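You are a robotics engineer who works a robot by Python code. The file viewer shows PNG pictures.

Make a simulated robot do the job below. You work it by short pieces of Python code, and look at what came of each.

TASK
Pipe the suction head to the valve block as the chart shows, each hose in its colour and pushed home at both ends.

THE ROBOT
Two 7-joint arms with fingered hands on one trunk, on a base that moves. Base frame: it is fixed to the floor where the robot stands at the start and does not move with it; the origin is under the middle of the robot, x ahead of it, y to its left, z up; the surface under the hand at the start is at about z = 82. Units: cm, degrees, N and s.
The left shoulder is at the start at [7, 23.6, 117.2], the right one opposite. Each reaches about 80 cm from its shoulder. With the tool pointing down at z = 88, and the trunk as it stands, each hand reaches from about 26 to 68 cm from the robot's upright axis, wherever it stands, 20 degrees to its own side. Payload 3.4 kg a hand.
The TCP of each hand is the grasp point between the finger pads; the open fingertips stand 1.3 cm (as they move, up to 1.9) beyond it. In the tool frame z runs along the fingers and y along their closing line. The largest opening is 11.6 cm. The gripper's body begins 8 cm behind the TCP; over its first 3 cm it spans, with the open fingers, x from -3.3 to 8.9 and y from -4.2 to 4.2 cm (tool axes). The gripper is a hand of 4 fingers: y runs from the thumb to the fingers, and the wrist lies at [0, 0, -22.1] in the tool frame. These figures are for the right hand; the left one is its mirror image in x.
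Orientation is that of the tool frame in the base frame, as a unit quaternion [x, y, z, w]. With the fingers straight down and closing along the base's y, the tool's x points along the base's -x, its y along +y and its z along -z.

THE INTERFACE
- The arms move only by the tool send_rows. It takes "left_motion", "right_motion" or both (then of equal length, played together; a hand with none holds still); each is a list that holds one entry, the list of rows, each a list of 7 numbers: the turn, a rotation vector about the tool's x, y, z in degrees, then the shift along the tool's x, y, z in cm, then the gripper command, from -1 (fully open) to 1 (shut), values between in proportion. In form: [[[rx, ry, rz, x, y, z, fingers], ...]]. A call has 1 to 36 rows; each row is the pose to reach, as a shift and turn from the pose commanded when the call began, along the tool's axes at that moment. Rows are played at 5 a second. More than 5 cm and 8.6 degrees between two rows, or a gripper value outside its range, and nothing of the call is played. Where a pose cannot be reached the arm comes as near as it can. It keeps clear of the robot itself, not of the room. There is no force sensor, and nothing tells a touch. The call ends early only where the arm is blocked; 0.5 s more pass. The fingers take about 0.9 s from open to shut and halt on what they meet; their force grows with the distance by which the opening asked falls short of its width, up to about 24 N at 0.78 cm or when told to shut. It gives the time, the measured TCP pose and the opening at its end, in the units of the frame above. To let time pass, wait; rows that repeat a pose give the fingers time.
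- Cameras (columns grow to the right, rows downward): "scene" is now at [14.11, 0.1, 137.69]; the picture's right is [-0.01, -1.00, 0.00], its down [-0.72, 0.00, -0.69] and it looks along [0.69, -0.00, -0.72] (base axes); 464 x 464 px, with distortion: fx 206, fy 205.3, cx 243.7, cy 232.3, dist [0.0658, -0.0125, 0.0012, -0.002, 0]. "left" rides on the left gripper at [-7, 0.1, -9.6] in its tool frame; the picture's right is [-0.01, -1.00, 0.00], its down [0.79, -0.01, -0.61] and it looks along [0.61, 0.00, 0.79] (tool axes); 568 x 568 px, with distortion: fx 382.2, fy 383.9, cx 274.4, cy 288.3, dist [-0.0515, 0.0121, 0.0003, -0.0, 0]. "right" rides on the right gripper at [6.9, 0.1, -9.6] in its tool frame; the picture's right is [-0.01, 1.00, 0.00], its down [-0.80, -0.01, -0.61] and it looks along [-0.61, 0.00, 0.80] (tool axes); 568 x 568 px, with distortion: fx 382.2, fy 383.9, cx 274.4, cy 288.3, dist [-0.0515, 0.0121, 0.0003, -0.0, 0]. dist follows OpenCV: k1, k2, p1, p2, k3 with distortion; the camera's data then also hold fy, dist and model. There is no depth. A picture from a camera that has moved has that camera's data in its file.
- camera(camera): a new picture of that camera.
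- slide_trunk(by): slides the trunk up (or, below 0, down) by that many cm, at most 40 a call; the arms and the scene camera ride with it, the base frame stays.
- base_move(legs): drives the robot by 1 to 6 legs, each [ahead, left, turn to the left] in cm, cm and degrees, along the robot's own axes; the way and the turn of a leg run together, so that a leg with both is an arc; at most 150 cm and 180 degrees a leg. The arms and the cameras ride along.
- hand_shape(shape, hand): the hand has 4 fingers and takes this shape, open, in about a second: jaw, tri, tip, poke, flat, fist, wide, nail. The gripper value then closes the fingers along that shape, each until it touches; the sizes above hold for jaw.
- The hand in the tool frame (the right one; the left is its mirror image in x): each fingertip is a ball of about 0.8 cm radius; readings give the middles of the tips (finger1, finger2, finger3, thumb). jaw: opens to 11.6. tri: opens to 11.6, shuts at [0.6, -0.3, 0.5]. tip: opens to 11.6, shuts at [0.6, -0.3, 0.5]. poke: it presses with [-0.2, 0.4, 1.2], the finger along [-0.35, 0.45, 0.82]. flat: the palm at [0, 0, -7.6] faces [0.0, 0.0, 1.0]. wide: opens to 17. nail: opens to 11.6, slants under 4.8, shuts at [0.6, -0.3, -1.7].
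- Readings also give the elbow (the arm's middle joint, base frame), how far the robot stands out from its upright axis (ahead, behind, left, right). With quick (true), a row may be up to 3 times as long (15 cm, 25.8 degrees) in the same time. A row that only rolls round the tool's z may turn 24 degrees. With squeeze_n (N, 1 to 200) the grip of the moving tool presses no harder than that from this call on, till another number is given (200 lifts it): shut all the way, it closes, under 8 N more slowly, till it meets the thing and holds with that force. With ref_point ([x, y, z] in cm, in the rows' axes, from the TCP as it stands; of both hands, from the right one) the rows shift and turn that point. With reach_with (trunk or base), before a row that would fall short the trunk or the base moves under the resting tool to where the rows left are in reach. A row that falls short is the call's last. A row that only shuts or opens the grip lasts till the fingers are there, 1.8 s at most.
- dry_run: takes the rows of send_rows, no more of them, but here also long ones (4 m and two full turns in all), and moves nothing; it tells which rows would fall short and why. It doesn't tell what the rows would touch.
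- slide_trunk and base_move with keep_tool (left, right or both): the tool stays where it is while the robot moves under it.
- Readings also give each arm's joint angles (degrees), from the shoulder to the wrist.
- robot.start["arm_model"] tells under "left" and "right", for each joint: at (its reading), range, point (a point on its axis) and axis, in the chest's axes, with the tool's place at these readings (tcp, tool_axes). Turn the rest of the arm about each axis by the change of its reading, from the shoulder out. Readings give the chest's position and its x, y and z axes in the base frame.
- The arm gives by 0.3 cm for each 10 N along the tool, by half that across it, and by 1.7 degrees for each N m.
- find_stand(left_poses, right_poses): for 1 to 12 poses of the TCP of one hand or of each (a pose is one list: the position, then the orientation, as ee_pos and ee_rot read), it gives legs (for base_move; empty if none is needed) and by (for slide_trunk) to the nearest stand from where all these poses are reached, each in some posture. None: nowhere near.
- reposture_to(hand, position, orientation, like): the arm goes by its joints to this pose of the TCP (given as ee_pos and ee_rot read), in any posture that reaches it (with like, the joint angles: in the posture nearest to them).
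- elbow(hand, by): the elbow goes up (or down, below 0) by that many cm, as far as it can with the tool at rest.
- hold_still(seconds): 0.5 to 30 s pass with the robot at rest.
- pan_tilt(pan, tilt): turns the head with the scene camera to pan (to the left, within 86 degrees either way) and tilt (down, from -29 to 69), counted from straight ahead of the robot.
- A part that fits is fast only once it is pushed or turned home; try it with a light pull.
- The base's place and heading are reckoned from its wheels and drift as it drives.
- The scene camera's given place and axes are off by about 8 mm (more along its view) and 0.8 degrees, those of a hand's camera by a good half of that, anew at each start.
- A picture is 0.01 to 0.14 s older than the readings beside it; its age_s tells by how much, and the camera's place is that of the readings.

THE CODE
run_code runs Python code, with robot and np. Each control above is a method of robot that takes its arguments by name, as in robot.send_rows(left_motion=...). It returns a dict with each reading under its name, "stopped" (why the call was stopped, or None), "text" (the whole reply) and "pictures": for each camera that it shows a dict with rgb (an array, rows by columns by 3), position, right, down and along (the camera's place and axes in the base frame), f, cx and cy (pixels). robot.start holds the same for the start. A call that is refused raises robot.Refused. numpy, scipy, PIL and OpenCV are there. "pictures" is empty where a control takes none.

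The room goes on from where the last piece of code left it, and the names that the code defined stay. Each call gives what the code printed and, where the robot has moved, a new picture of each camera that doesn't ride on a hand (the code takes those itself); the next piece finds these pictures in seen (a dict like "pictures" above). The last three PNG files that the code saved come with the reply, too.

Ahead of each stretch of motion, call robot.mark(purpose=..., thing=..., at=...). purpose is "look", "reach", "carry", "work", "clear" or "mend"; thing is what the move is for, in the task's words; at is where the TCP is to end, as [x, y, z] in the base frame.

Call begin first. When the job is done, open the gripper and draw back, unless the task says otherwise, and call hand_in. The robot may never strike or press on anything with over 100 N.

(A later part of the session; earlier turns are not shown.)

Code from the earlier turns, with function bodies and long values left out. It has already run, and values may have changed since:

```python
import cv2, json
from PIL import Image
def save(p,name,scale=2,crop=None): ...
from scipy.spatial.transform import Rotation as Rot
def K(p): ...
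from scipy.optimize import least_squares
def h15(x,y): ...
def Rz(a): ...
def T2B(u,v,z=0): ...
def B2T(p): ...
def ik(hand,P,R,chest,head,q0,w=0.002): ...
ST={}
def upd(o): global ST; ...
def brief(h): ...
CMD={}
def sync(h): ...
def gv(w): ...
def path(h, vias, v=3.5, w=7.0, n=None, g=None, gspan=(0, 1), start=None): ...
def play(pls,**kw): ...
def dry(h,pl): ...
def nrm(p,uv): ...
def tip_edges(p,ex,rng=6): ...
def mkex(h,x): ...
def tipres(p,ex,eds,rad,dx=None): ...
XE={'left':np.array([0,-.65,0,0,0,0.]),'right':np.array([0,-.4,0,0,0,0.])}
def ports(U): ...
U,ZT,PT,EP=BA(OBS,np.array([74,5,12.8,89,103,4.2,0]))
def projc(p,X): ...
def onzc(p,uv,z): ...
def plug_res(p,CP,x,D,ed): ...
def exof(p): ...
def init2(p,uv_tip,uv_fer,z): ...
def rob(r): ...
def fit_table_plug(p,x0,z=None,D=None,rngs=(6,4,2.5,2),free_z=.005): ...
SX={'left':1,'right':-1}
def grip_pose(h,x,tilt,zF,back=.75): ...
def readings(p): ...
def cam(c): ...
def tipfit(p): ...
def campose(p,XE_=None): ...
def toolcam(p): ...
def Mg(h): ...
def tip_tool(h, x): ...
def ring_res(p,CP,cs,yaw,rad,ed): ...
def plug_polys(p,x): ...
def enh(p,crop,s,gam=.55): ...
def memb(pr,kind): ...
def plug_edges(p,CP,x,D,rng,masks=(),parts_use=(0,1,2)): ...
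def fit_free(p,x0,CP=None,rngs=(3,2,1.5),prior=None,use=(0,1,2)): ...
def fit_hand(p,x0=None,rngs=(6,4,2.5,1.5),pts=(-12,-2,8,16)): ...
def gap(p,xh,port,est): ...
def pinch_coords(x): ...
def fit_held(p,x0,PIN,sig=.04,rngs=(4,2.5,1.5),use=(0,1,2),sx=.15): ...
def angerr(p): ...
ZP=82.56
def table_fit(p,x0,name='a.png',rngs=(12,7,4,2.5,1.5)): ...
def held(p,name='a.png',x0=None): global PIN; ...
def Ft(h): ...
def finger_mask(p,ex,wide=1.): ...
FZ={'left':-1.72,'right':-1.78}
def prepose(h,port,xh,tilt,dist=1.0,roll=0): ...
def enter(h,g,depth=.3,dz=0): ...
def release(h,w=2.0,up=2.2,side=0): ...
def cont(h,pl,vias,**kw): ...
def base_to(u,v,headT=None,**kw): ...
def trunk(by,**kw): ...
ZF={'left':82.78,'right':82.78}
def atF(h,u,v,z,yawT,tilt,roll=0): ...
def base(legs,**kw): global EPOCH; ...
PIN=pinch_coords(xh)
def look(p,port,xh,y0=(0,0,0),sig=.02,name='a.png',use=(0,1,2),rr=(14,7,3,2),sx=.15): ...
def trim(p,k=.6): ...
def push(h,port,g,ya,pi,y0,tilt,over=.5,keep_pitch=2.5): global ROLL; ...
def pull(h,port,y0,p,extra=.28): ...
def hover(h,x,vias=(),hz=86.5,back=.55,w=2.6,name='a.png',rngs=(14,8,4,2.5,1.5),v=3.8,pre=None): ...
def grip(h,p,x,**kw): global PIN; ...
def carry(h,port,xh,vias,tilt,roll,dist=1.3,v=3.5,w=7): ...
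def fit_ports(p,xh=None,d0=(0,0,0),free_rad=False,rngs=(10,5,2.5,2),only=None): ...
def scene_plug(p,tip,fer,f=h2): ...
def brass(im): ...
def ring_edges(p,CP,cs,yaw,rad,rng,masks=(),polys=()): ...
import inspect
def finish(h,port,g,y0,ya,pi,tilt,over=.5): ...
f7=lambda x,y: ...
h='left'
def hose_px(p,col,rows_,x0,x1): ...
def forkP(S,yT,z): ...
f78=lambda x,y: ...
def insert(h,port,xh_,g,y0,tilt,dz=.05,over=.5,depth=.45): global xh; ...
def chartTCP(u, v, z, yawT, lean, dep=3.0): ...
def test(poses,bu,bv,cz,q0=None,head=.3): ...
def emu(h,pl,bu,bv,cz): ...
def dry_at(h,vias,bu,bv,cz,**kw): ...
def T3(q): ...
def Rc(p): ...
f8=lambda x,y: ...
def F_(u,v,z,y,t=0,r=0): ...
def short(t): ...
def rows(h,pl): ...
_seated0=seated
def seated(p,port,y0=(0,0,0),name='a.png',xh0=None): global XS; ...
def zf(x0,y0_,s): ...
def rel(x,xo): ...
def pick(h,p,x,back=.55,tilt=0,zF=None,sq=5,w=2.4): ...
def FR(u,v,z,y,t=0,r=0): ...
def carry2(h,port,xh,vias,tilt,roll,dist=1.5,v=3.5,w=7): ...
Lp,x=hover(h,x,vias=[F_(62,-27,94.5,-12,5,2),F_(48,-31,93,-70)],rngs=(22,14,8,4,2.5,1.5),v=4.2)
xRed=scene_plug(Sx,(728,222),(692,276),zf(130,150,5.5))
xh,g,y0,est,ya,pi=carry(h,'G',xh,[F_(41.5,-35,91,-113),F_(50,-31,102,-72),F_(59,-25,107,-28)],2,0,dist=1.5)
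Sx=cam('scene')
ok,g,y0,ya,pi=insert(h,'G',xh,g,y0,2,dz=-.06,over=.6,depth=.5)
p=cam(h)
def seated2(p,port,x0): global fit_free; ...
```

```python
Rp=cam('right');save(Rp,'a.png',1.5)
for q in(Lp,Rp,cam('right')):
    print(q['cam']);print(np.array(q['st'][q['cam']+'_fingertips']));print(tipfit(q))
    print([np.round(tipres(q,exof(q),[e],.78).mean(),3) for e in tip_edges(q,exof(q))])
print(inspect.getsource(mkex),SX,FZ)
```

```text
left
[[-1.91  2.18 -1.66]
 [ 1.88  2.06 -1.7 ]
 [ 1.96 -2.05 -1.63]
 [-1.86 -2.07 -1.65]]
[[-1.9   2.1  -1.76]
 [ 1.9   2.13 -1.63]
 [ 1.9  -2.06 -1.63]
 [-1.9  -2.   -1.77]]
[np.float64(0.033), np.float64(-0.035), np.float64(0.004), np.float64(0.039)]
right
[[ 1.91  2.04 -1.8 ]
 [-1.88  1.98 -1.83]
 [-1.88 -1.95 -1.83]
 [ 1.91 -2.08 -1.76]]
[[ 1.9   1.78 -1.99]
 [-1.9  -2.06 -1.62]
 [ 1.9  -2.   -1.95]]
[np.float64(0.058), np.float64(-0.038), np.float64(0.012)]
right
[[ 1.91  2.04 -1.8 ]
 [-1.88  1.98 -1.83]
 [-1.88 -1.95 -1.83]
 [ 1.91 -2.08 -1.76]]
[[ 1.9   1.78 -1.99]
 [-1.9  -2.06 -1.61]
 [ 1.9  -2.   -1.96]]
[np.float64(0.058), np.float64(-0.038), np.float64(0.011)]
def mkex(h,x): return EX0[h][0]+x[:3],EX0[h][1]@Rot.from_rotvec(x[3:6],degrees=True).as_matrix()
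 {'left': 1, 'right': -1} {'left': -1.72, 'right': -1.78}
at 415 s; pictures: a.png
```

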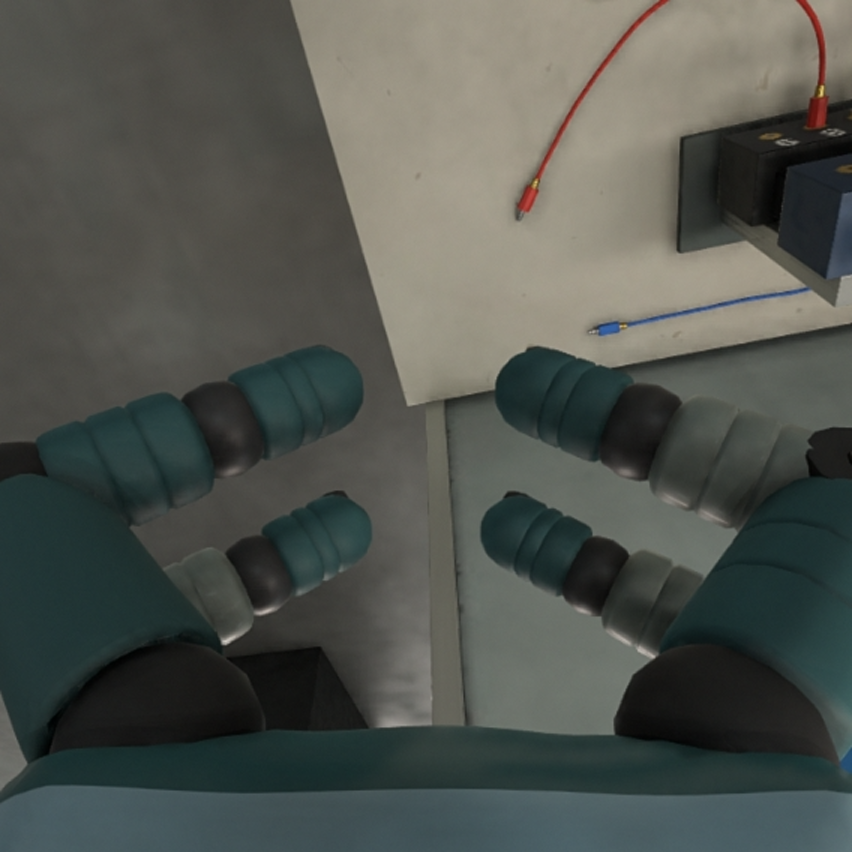

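```python
def emu2(vias,bu,bv,headT,cz):
    b=np.array(ST['robot x, y, heading']);Rd=Rz(b[2]-(headT+U[2]));c0=np.array([b[0],b[1],ST['chest position'][2]]);c1=T2B(bu,bv,cz)
    return [(c0+Rd@(P-c1),Rd@R) for P,R in vias]
def testR(poses,bu,bv,headT,cz,q0,hand='right'):
    hd=headT+U[2];ch=T2B(bu,bv,cz)+Rz(hd)[:,0]*.1;q=np.array(q0,float)
    for P,R in poses:
        q,e,pts=ik(hand,P,R,ch,hd,q);print('  ',B2T(P).round(),q.round(),round(e,2),'elbow',B2T(pts[3]).round())
    return q
parkR=FR(44,-90,116,-64)
qR=testR([parkR],12.27,-44.12,-13.3,130.1,[55,65,-75,100,70,-85,-30])
seqF=[FR(78,-50,110,-31),FR(74.3,-52.2,83,-31),FR(66,-42,97,-25),FR(62,-27,107,-12),FR(69.3,-16.7,102.2,0,2),FR(72,-45,105,-50),FR(90,-45,100,-88,0,5),FR(93.5,-43.5,83,-90,0,6),FR(91,-46,112,-85,0,6)]
for b in[(28,-26,20,130),(29,-27,22,128)]:
    print(b);testR(seqF,*b,qR)
P_,R_=FR(93.5,-43.5,83,-90,0,6);print(B2T(P_-R_[:,2]*22.1))
# where does the wall stand
for q in[(445,398),(600,372),(850,326),(408,404)]: print(q,B2T(onzc(Rp,h15(*q),81.86)))
print(B2T(onzc(Rp,h15(608,328),ZP)),B2T(onzc(Rp,h15(528,198),ZP)),(projc(Rp,ports(U)['9'])+.5)*1.5-.5)
```

```text
[ 43. -88. 114.] [  72.   80.  -59.  115.   93. -103.   -5.] 0.0 elbow [ 15. -96. 129.]
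(28, -26, 20, 130)
   [ 76. -49. 108.] [ 66.  89. -65. 120.  90. -91.  -9.] 0.0 elbow [ 55. -71. 130.]
   [ 73. -51.  81.] [ 39.  77. -84. 103.  66. -52.  -5.] 0.0 elbow [ 57. -68. 123.]
   [ 64. -41.  95.] [ 48.  82. -77. 139.  64. -76.  15.] 0.0 elbow [ 57. -69. 126.]
   [ 60. -27. 105.] [  66.   46.  -74.  138.   78. -101.   31.] 0.0 elbow [ 67. -56. 122.]
   [ 67. -17. 100.] [ 69.  27. -82. 108.  70. -95.   8.] 0.0 elbow [ 69. -47. 121.]
   [ 71. -44. 103.] [ 69.  86. -79. 132.  83. -84.  26.] 0.0 elbow [ 56. -70. 129.]
   [ 90. -43.  98.] [ 70.  60. -79.  84.  77. -78.  42.] 0.0 elbow [ 64. -62. 125.]
   [ 94. -42.  81.] [ 57.  35. -82.  43.  76. -58.  29.] 0.0 elbow [ 66. -52. 117.]
   [ 91. -44. 110.] [ 79.  62. -72.  86.  81. -94.  37.] 0.0 elbow [ 65. -62. 128.]
(29, -27, 22, 128)
   [ 76. -49. 108.] [ 68.  93. -64. 124.  93. -93.  -6.] 0.0 elbow [ 56. -71. 129.]
   [ 73. -51.  81.] [ 41.  82. -86. 110.  65. -52.  -1.] 0.0 elbow [ 58. -70. 123.]
   [ 64. -41.  95.] [ 50.  85. -77. 144.  66. -77.  18.] 0.12 elbow [ 58. -70. 125.]
   [ 60. -27. 105.] [  70.   45.  -74.  140.   82. -102.   36.] 0.0 elbow [ 70. -55. 122.]
   [ 67. -17. 100.] [ 72.  28. -82. 110.  73. -96.  13.] 0.0 elbow [ 71. -47. 120.]
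   [ 71. -44. 103.] [ 74.  90. -80. 136.  86. -86.  29.] 0.0 elbow [ 57. -71. 128.]
   [ 90. -43.  98.] [ 73.  65. -81.  91.  79. -80.  46.] 0.0 elbow [ 66. -63. 124.]
   [ 94. -42.  81.] [ 59.  44. -85.  57.  76. -59.  38.] 0.0 elbow [ 68. -55. 117.]
   [ 91. -44. 110.] [ 82.  66. -73.  90.  83. -96.  40.] 0.0 elbow [ 66. -64. 127.]
[ 91.38 -41.6  103.21]
(445, 398) [ 99.84 -66.99  81.86]
(600, 372) [100.49 -45.32  81.86]
(850, 326) [100.77 -12.27  81.86]
(408, 404) [ 99.64 -72.33  81.86]
[ 93.5  -44.2   82.56] [ 74.96 -52.44  82.56] [[770.92 134.04]]
at 415 s; pictures: none, as the robot has not moved
```

```python
p=cam('left');Sx=cam('scene');P,R=readings(p)
CPs=campose(Sx);c=projc(Sx,P)[0].round().astype(int);print(c)
s=12;x0,y0_=c[0]-38,c[1]-45;im=enh(Sx,(x0,y0_,x0+76,y0_+70),s,.6).copy()
for xx in(-1.9,1.9):
  for yy in(4,5,6,7,8):
    for zz in(-3,-5,-7,-9):
        if xx>0: continue
        uv=((projc(Sx,P+R@np.array([xx,yy,zz]))[0]-[x0,y0_]+.5)*s-.5).round().astype(int);cv2.circle(im,tuple(int(a) for a in uv),2,(255,0,0) if yy!=6 else (255,255,0),-1)
Image.fromarray(im).save('a.png')
# the same from the hand cameras: dark joints of the rear fingers
for q,pts in((Rp,[(222,425),(640,428),(20,455),(835,455)]),):
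    t,Rm=exof(q)
    for uv in pts:
        d=Rm@np.r_[nrm(q,np.array([h15(*uv)]))[0],1];print(uv,t+d*(1.9-t[0])/d[0])
```

```text
[156 178]
(222, 425) [ 1.9  -3.37 -2.87]
(640, 428) [ 1.9   3.13 -2.96]
(20, 455) [ 1.9  -6.23 -3.6 ]
(835, 455) [ 1.9   5.86 -3.63]
at 415 s; pictures: a.png
```

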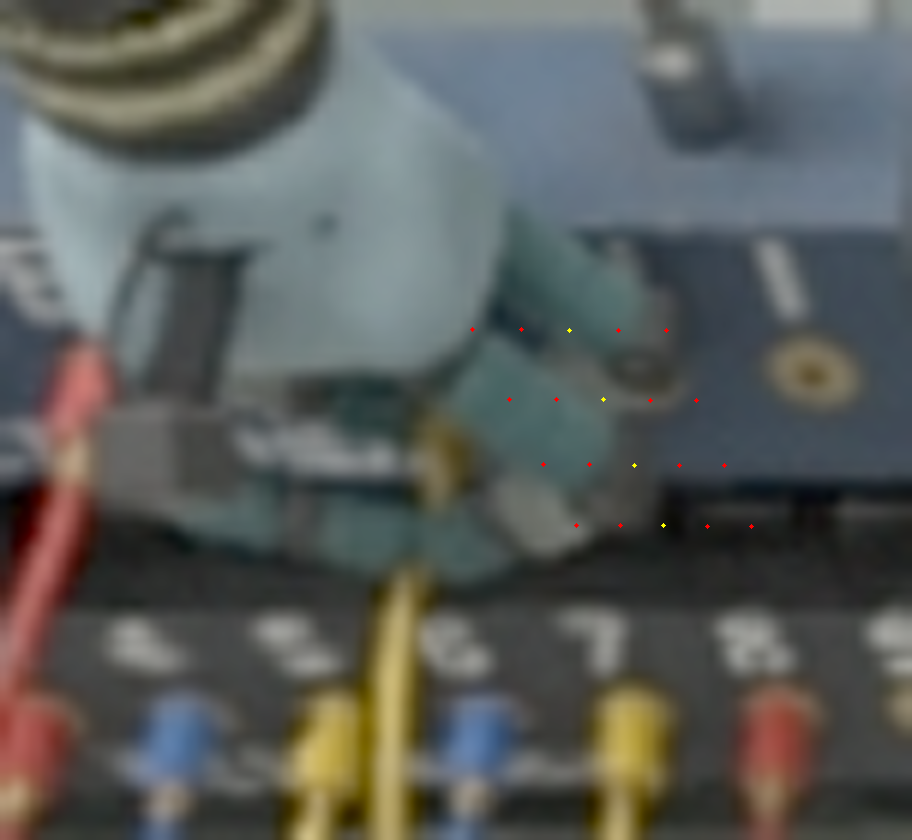

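```python
parkL=F_(55,-29,121,50)
robot.mark(purpose='clear',thing='yellow plug in port G',at=parkL[0].tolist())
pl=release(h,side=0);pl=cont(h,pl,[F_(63,-23,110,12),parkL],v=4,g=gv(2.6));print(dry(h,pl)[:150]);play({h:pl});brief(h)
h='right';COL='red';x=xRed.copy();x[:3]=T2B(74.9,-52.45,ZP)
robot.mark(purpose='reach',thing='free plug of the red hose from valve 8',at=grip_pose(h,x,0,ZF[h],.55)[0].tolist())
o=upd(robot.reposture_to(hand='right',position=parkR[0].round(2).tolist(),orientation=Rot.from_matrix(parkR[1]).as_quat().round(4).tolist(),like=qR.round(1).tolist()))
sync('right');brief('right');print(B2T(CMD['right'][0]-parkR[0]))
print(short(dry('right',path('right',emu2(seqF,28,-26,20,130.1)))))
```

```text
every row is in reach
left fingertips at the last pose, as now bent (base frame): [[59.0, -19.2, 121.0], [61.2, -16.1, 121.0], [59.1, -15.0, 121.0], [
left T [ 53.9  -30.11 119.18] q [  91.   65.  -69.  124.  103. -107.   34.] w 2.55 elbowT [ 43.  -3. 132.] chest [22.11, -40.26, 130.42] base [21.93, -40.2, -0.2] t 418.3
right T [ 43.25 -88.26 114.2 ] q [  70.   80.  -57.  116.   92. -103.   -5.] w 2.37 elbowT [ 14. -97. 129.] chest [22.14, -40.44, 130.2] base [21.93, -40.2, -0.2] t 423.1
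[ 0.08  0.03 -0.02]
ok
at 423 s; pictures: scene
```

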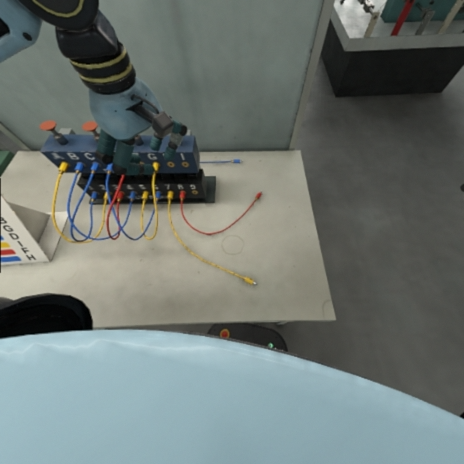

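```python
base_to(28,-26,20)
upd(robot.pan_tilt(pan=-28,tilt=60));brief('right');brief('left')
Sx=cam('scene');save(Sx,'a.png',2);Rp=cam('right');save(Rp,'b.png',1.5)
for n,q in dict(F=ports(U)['F'],I=ports(U)['I'],p9=ports(U)['9'],red=x[:3],b4=T2B(93.5,-44.2,ZP)).items(): print(n,(projc(Sx,q)[0]+.5)*2-.5,(projc(Rp,q)[0]+.5)*1.5-.5)
```

```text
base T [ 27.75 -25.67] headT 18.9 None
right T [ 77.61 -46.61 114.14] q [  70.   80.  -57.  115.   92. -103.   -4.] w 2.37 elbowT [ 57. -69. 129.] chest [33.04, -19.08, 130.19] base [32.84, -18.73, 32.0] t 427.5
left T [ 55.68   8.11 119.35] q [  93.   65.  -72.  124.  104. -106.   34.] w 2.55 elbowT [ 32.  25. 132.] chest [33.04, -19.08, 130.19] base [32.84, -18.73, 32.0] t 427.5
F [382.94 440.59] [ 3359.85 -2670.93]
I [478.85 428.3 ] [ 893.4  -313.78]
p9 [480.43 473.97] [ 688.91 -175.46]
red [603.8 460. ] [324.38 146.97]
b4 [537.49 387.65] [551.54 305.16]
at 428 s; pictures: scene, a.png, b.png
```

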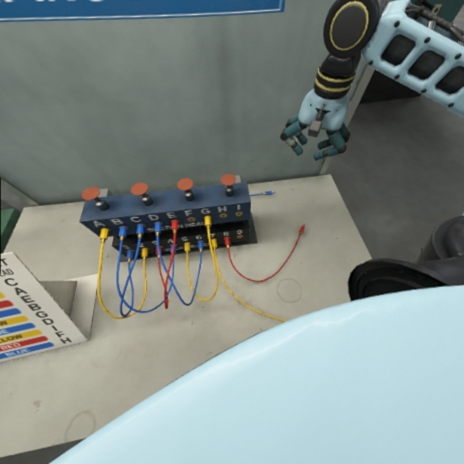

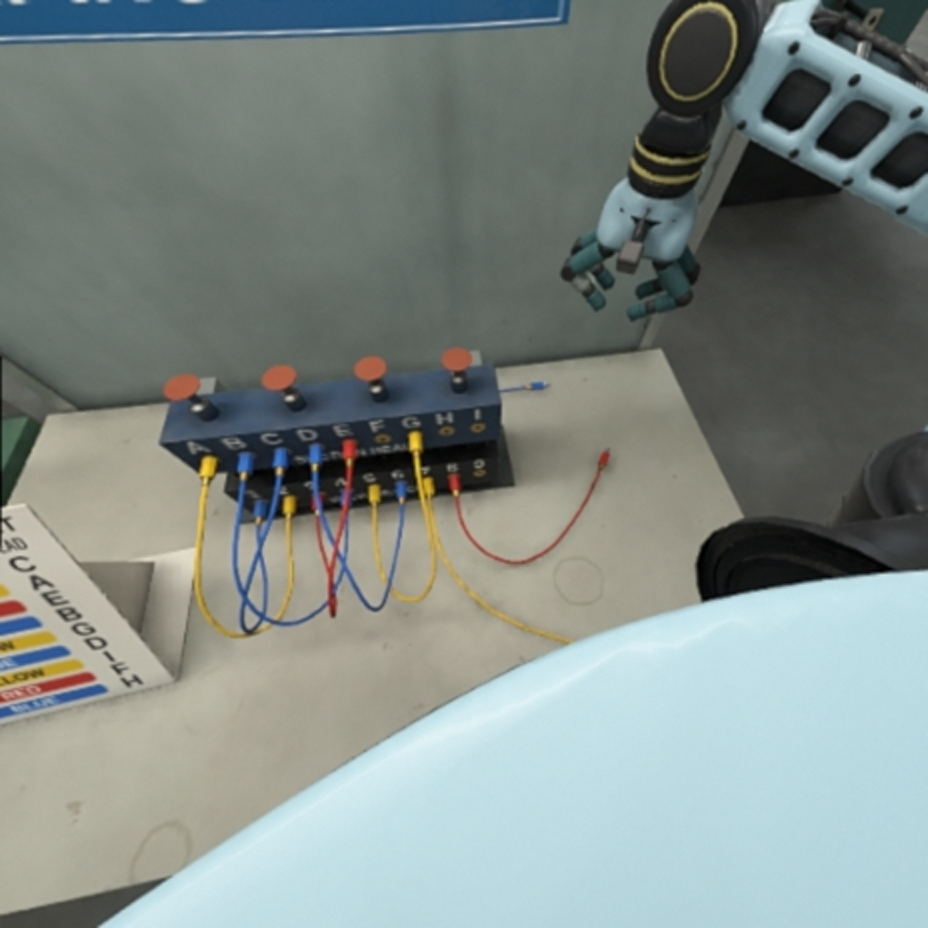

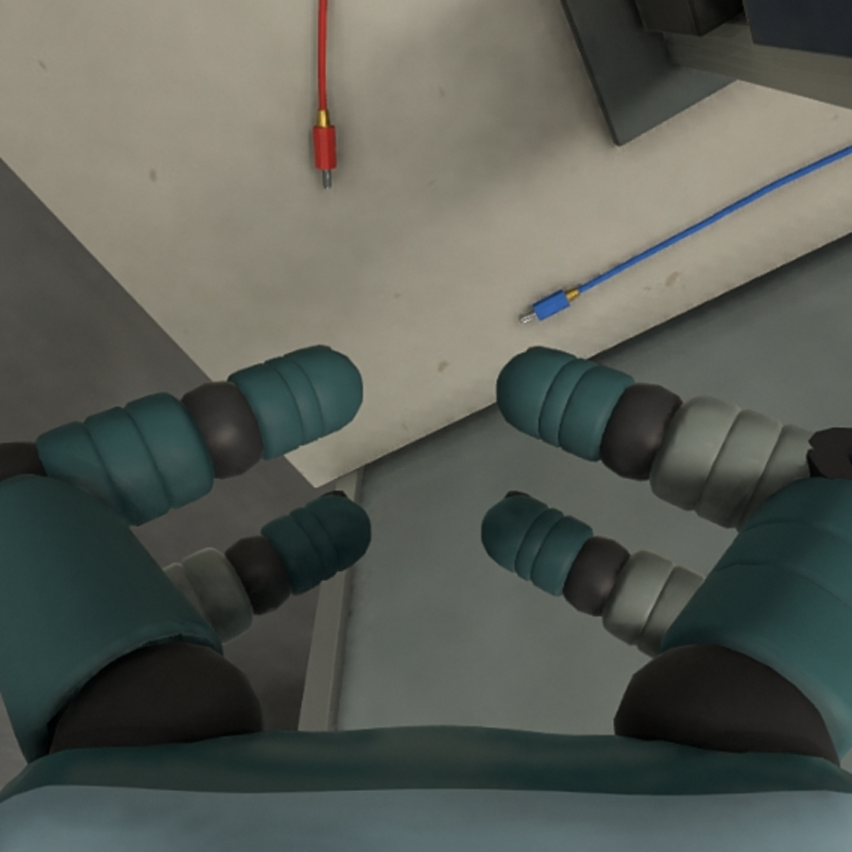

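```python
Rp2=Rp
Lp,x=hover(h,x,rngs=(22,14,8,4,2.5,1.5),v=4)
print(np.array(Lp['st']['right_fingertips']));print(tipfit(Lp))
# wall: the edge between panel and post, seen from two places
def vplane(Pc_,Rc_,p,uvs):
    out=[]
    for uv in uvs:
        d=Rc_@np.r_[nrm(p,np.array([h15(*uv)]))[0],1];out.append(d[:2]/np.linalg.norm(d[:2]))
    return Pc_[:2],np.mean(out,0),out
t_,Rm_=mkex('right',XE['right']);R0=Rot.from_quat([0,1,.001,0]).as_matrix();P0=T2B(61.61,-62.1,139.19)
a=vplane(P0+R0@t_,R0@Rm_,Rp2,[(447,420),(466,724)]);b=vplane(*campose(Rp2),Rp2,[(361,480),(337,728)])
s=np.linalg.solve(np.c_[a[1],-b[1]],b[0]-a[0]);print(a[2],b[2],B2T(np.r_[a[0]+s[0]*a[1],0]))
for q in[(600,355),(850,232),(400,447)]: print(q,B2T(onzc(Rp2,h15(*q),81.86)))
```

```text
right T [ 72.67 -51.19  84.81] q [ 38.  80. -78. 108.  67. -57.  -6.] w 2.57 elbowT [ 56. -69. 125.] chest [33.02, -19.11, 130.19] base [32.84, -18.73, 32.0] t 430.1
trim [-0.12 -0.09  0.05]
plug T [ 74.59 -52.45  82.56] yawT -33.1 pitch -0.4 roll 3.0 res 0.22 203
[[ 1.87  2.1  -1.71]
 [-1.9   2.13 -1.71]
 [-1.93 -2.1  -1.68]
 [ 1.91 -2.07 -1.64]]
[[ 1.9   1.86 -2.01]
 [-1.9   1.93 -1.62]
 [-1.9  -2.17 -1.6 ]]
[array([1. , 0.1]), array([1.  , 0.09])] [array([ 0.89, -0.45]), array([ 0.9 , -0.44])] [100.24 -67.02   0.  ]
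(600, 355) [100.24 -42.54  81.86]
(850, 232) [100.12 -22.45  81.86]
(400, 447) [ 99.72 -62.35  81.86]
at 430 s; pictures: scene, a.png
```

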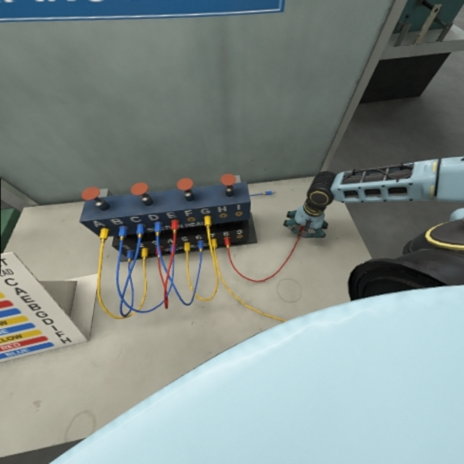

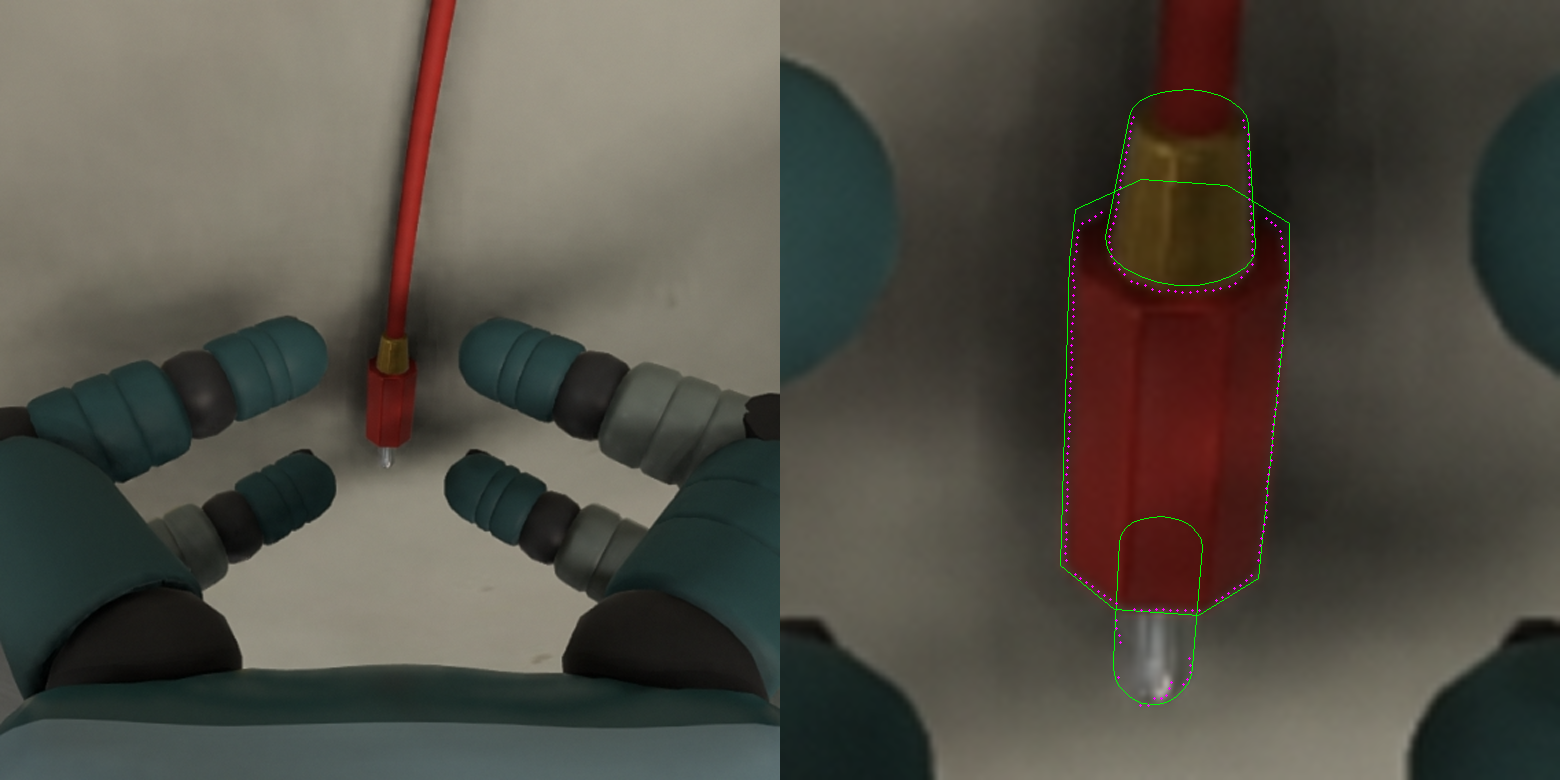

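```python
def tipcal(p,x0,it=3):
    c=p['cam'];x=x0.copy();tips=np.array(p['st'][c+'_fingertips']);half=np.abs(tips[:,1]).mean()
    q=dict(p);q['st']=dict(p['st']);q['st'][c+'_fingertips']=[[np.sign(t[0])*1.9,np.sign(t[1])*half,-1.7] for t in tips]
    for k in range(it):
        eds=tip_edges(q,mkex(c,x),9 if k==0 else 5)
        o=least_squares(lambda y:np.r_[tipres(q,mkex(c,np.r_[y[:3],x0[3:]]),eds,.78+y[3])/.02,y[3]/.02],np.r_[x[:3],0],loss='soft_l1');x[:3]=o.x[:3]
    return x,o.x[3],[len(e[1]) for e in eds],np.std(o.fun)*.02
Ll=cam('left')
print(XE['left'],tipcal(Ll,XE['left']));print(tipcal(Lp,XE['right']));print(tipcal(cam('right'),XE['right']))
xf,ed,e=fit_free(Lp,x,None,(3,2,1.5),lambda y:np.r_[y[4]/.3,y[5]/2]);print('free z',B2T(xf[:3]),e)
save(Ll,'a.png',1.2)
```

```text
[-0.11 -0.56  0.07 -0.19  0.18 -0.47] (array([-0.3 , -0.62, -0.14, -0.19,  0.18, -0.47]), np.float64(-0.008705278682418688), [12, 12, 11, 11], np.float64(0.029873085912541557))
(array([ 0.76, -0.31, -0.95, -0.23,  0.08, -0.31]), np.float64(-0.008702571618384483), [12, 12, 12, 8], np.float64(0.01327167223527415))
(array([ 0.77, -0.31, -0.96, -0.23,  0.08, -0.31]), np.float64(-0.008680966138586878), [12, 12, 12, 8], np.float64(0.012726287648108903))
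free z [ 74.95 -52.65  82.09] 0.09331615895477843
at 430 s; pictures: a.png
```

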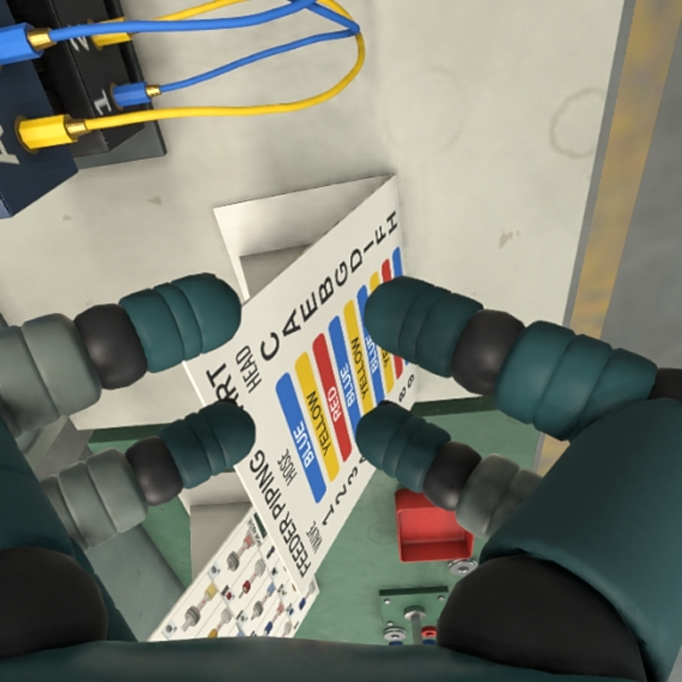

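```python
XE['right'][:3]=[.66,-.31,-.84];FZ['right']=-1.72
x=table_fit(Lp,x,'a.png',(8,4,2.5,1.5));Lp_h=Lp;x_h=x.copy()
xh=grip(h,Lp,x)
pg=cam(h);xg=table_fit(pg,x,'c.png',(6,4,2.5,1.5))
```

```text
plug T [ 74.64 -52.35  82.56] yawT -33.1 pitch -0.1 roll 0.1 res 0.09 200
grip lag [-0.11 -0.04  0.06] tips [1.08, 1.37, -1.4, -0.85] free [ 0.53 -0.02 -0.24 -0.49  0.31 -0.82] held [ 0.72 -0.02 -0.39 -0.46  1.23 -0.32] 190 0.13
plug T [ 74.65 -52.39  82.56] yawT -33.6 pitch 0.4 roll -0.4 res 0.17 186
at 432 s; pictures: scene, a.png, b.png, c.png
```

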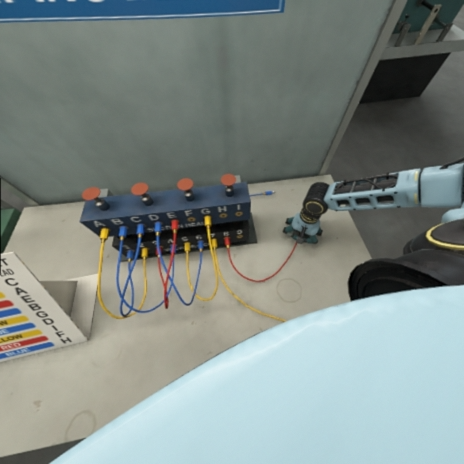

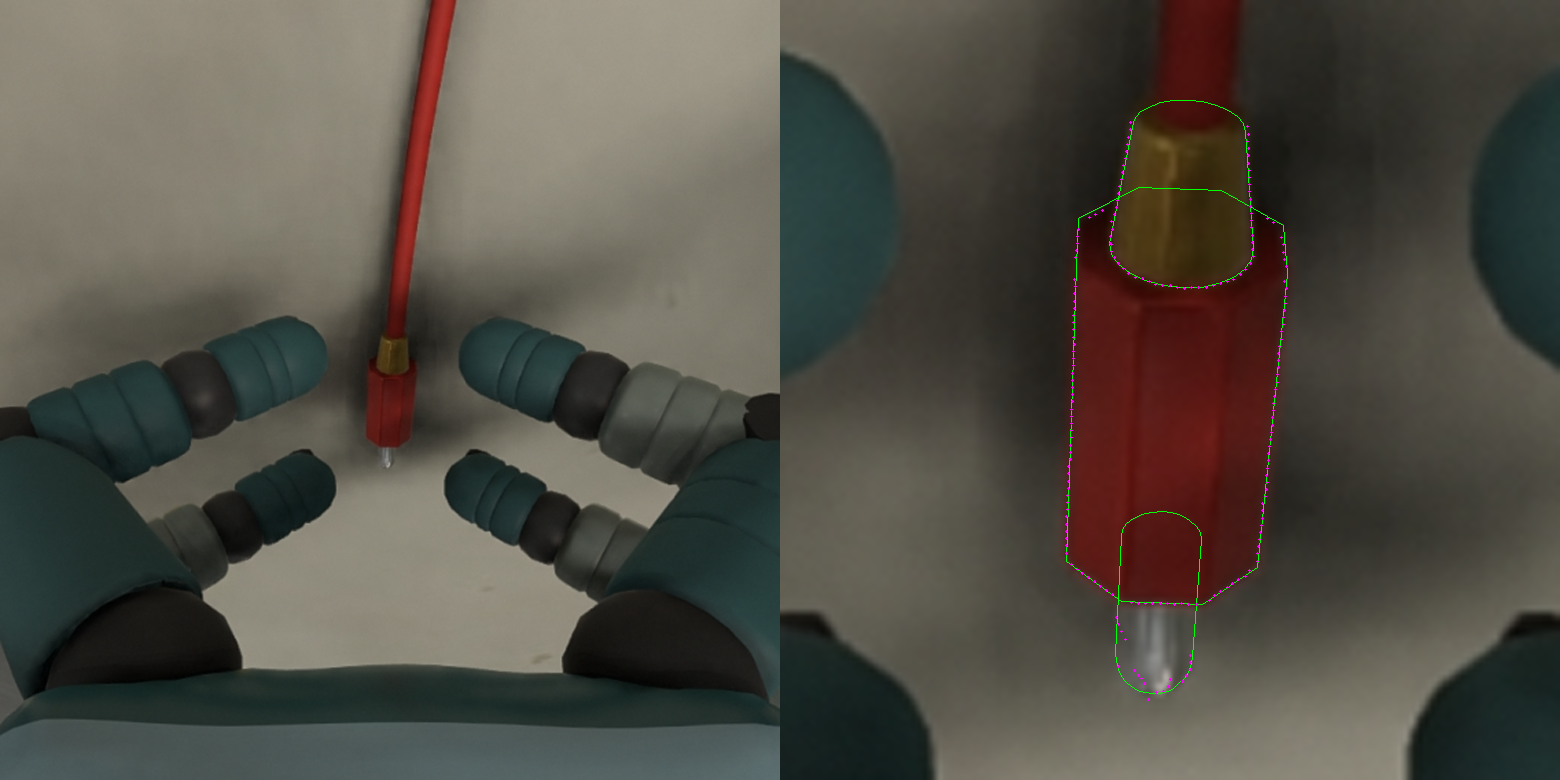

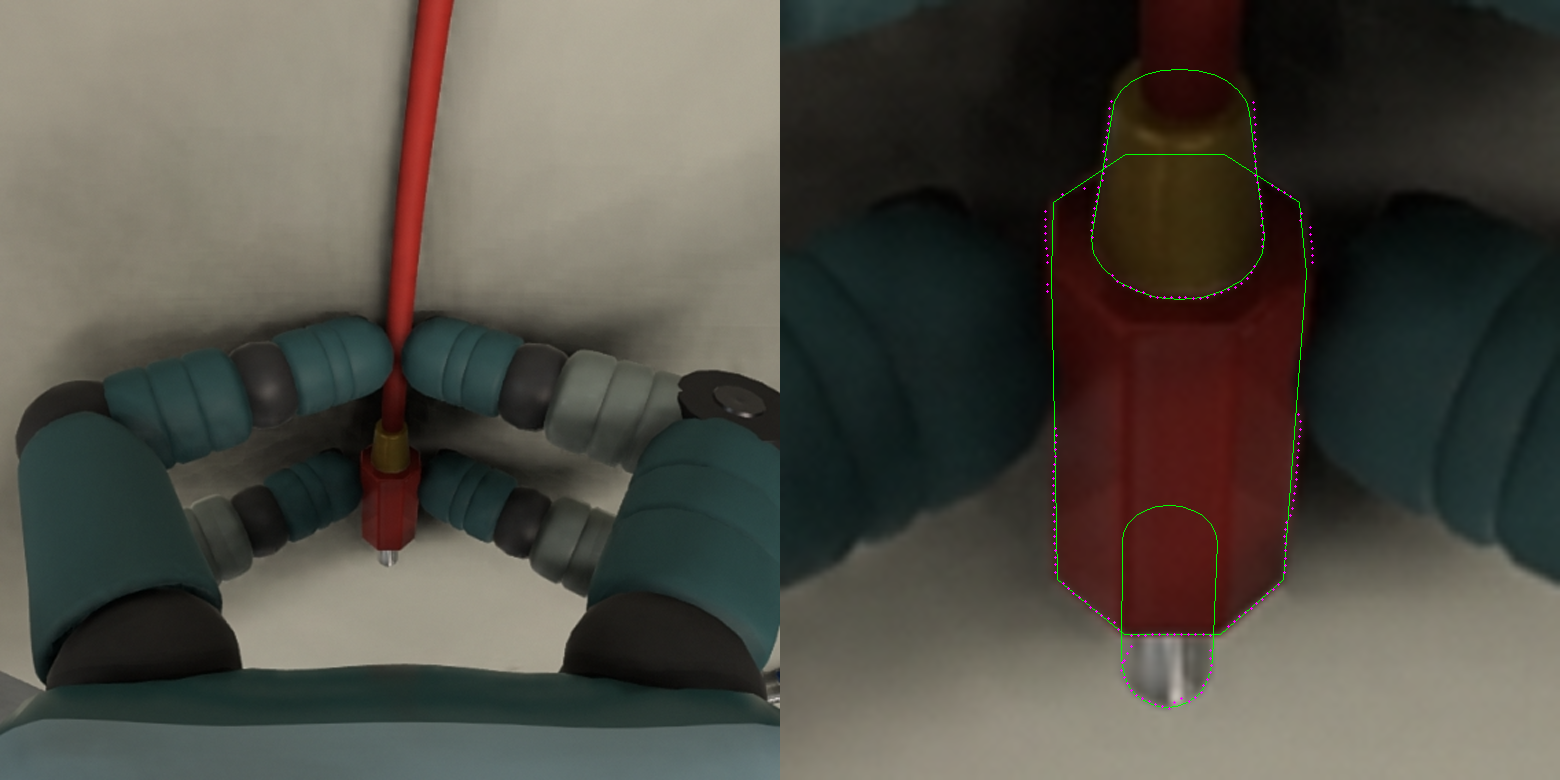

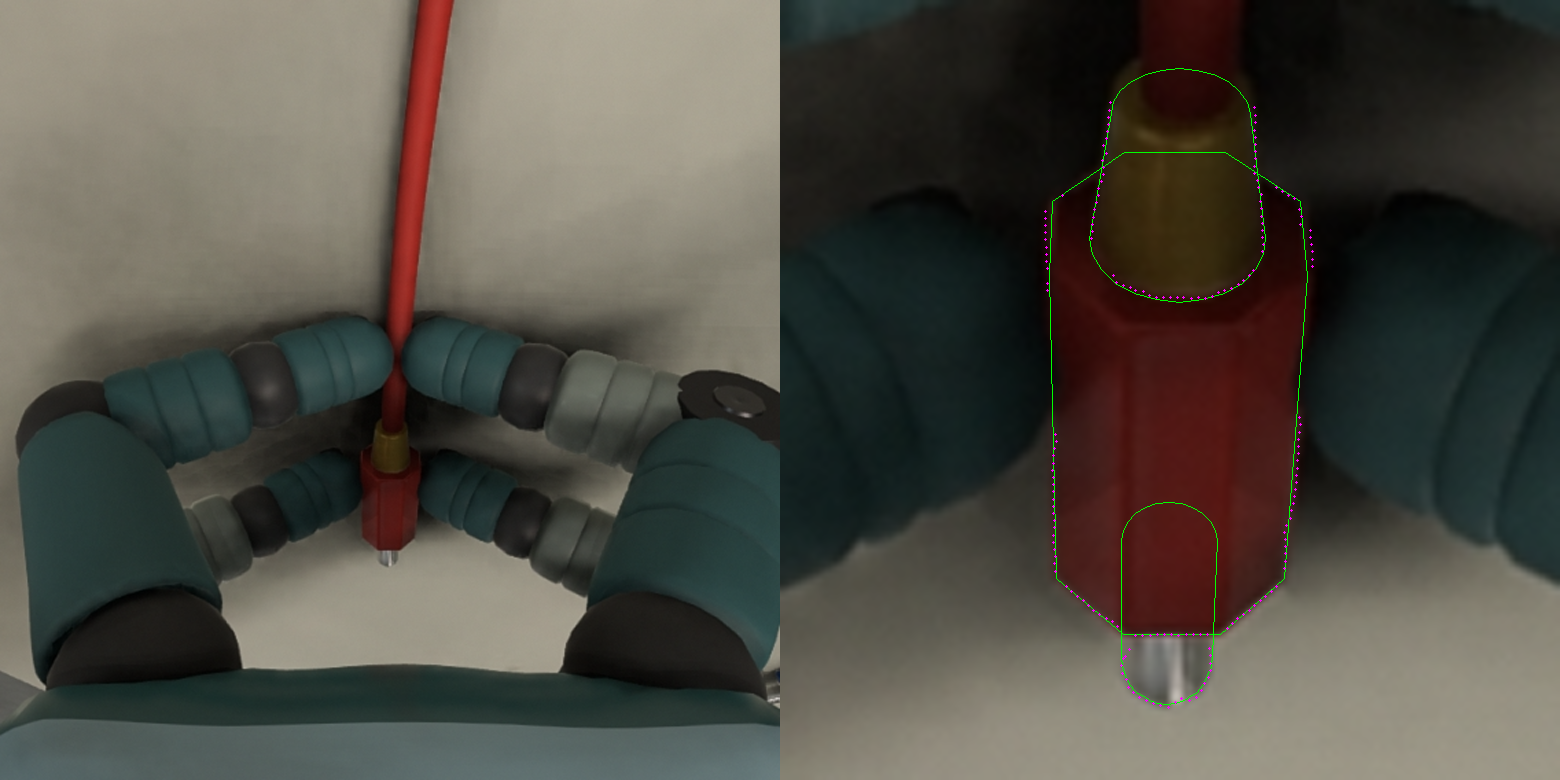

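```python
XE['right'][:3]=[.62,-.31,-.80]
PIN=PIN-np.array([-.04,0,0]);xh,ed,e=fit_held(pg,xh,PIN,.01);PIN=pinch_coords(xh);print(xh,PIN,e)
robot.mark(purpose='carry',thing='red plug to port F',at=prepose(h,'F',xh,2,1.3,0)[0].tolist())
xh,g,y0,est,ya,pi=carry(h,'F',xh,[FR(70,-48,90,-30),FR(66,-38,100,-22),FR(64,-25,107.5,-10)],2,0,dist=1.8)
Sx=cam('scene');Image.fromarray(enh(Sx,(90,190,290,350),5,.9)).save('c.png')
```

```text
[ 0.71 -0.02 -0.39 -0.48  0.98 -0.29] [-0.7   0.01  0.4 ] 0.12372133282071368
right T [ 65.42 -16.65 100.41] q [ 68.  26. -82. 111.  69. -95.  11.] w 0.22 elbowT [ 68. -47. 121.] chest [33.09, -18.86, 130.19] base [32.84, -18.73, 32.0] t 437.2
[0.91, 1.22, -1.29, -0.75]
plug [ 0.68  0.01 -0.37 -1.13  1.56 -0.11] 0.21 147 pin [-0.67 -0.02  0.39] | port [ 72.07 -16.56 101.86] 0.07 91 | GAP [ 1.73  0.15 -0.09] yaw -0.7 pitch 3.7 lag [ 0.07 -0.06  0.15]
at 437 s; pictures: scene, a.png, c.png
```

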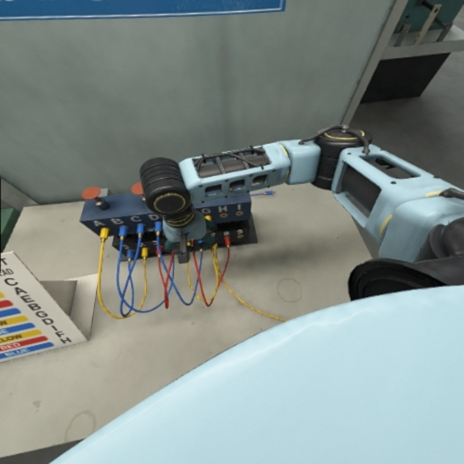

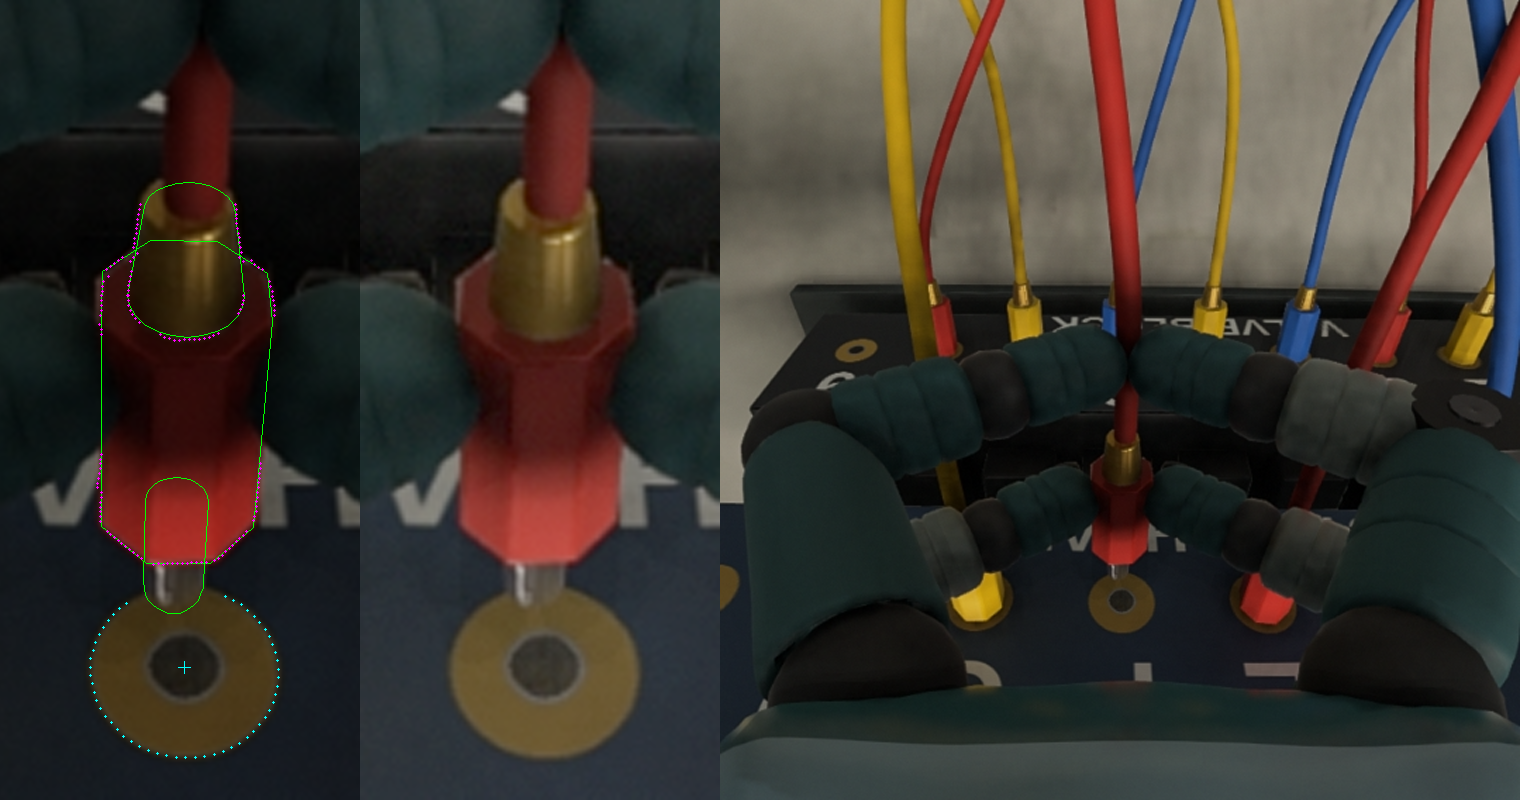

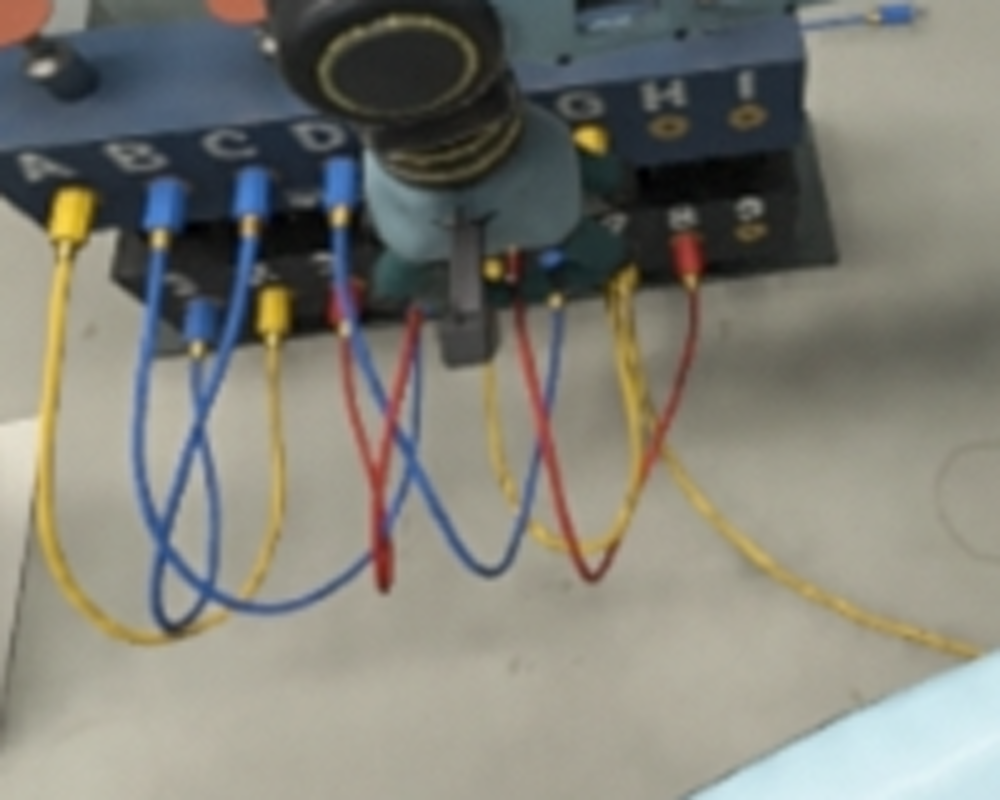

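```python
ok,g,y0,ya,pi=insert(h,'F',xh,g,y0,2,dz=-.02,over=.6,depth=.5)
```

```text
plug [ 0.65  0.   -0.34 -1.49  4.24 -0.17] 0.27 149 pin [-0.63 -0.02  0.39] | port [ 72.18 -16.56 101.88] 0.1 105 | GAP [-0.23 -0.   -0.05] yaw -1.1 pitch 6.6 lag [-0.2   0.03 -0.08]
DEPTH 1.21 side -0.00 36 plug [ 0.64 -0.06 -0.38 -0.79 -0.36 -4.77] 143 yaw -0.2 pitch 2.0 lag [-0.72 -0.   -0.  ]
DEPTH 1.19 side -0.00 39 plug [ 0.74 -0.05 -0.36 -0.69  0.33 -6.04] 130 yaw -0.4 pitch 2.7 lag [ 0.16 -0.05 -0.07]
DONE F
at 441 s; pictures: scene, a.png, b.png, c.png
```

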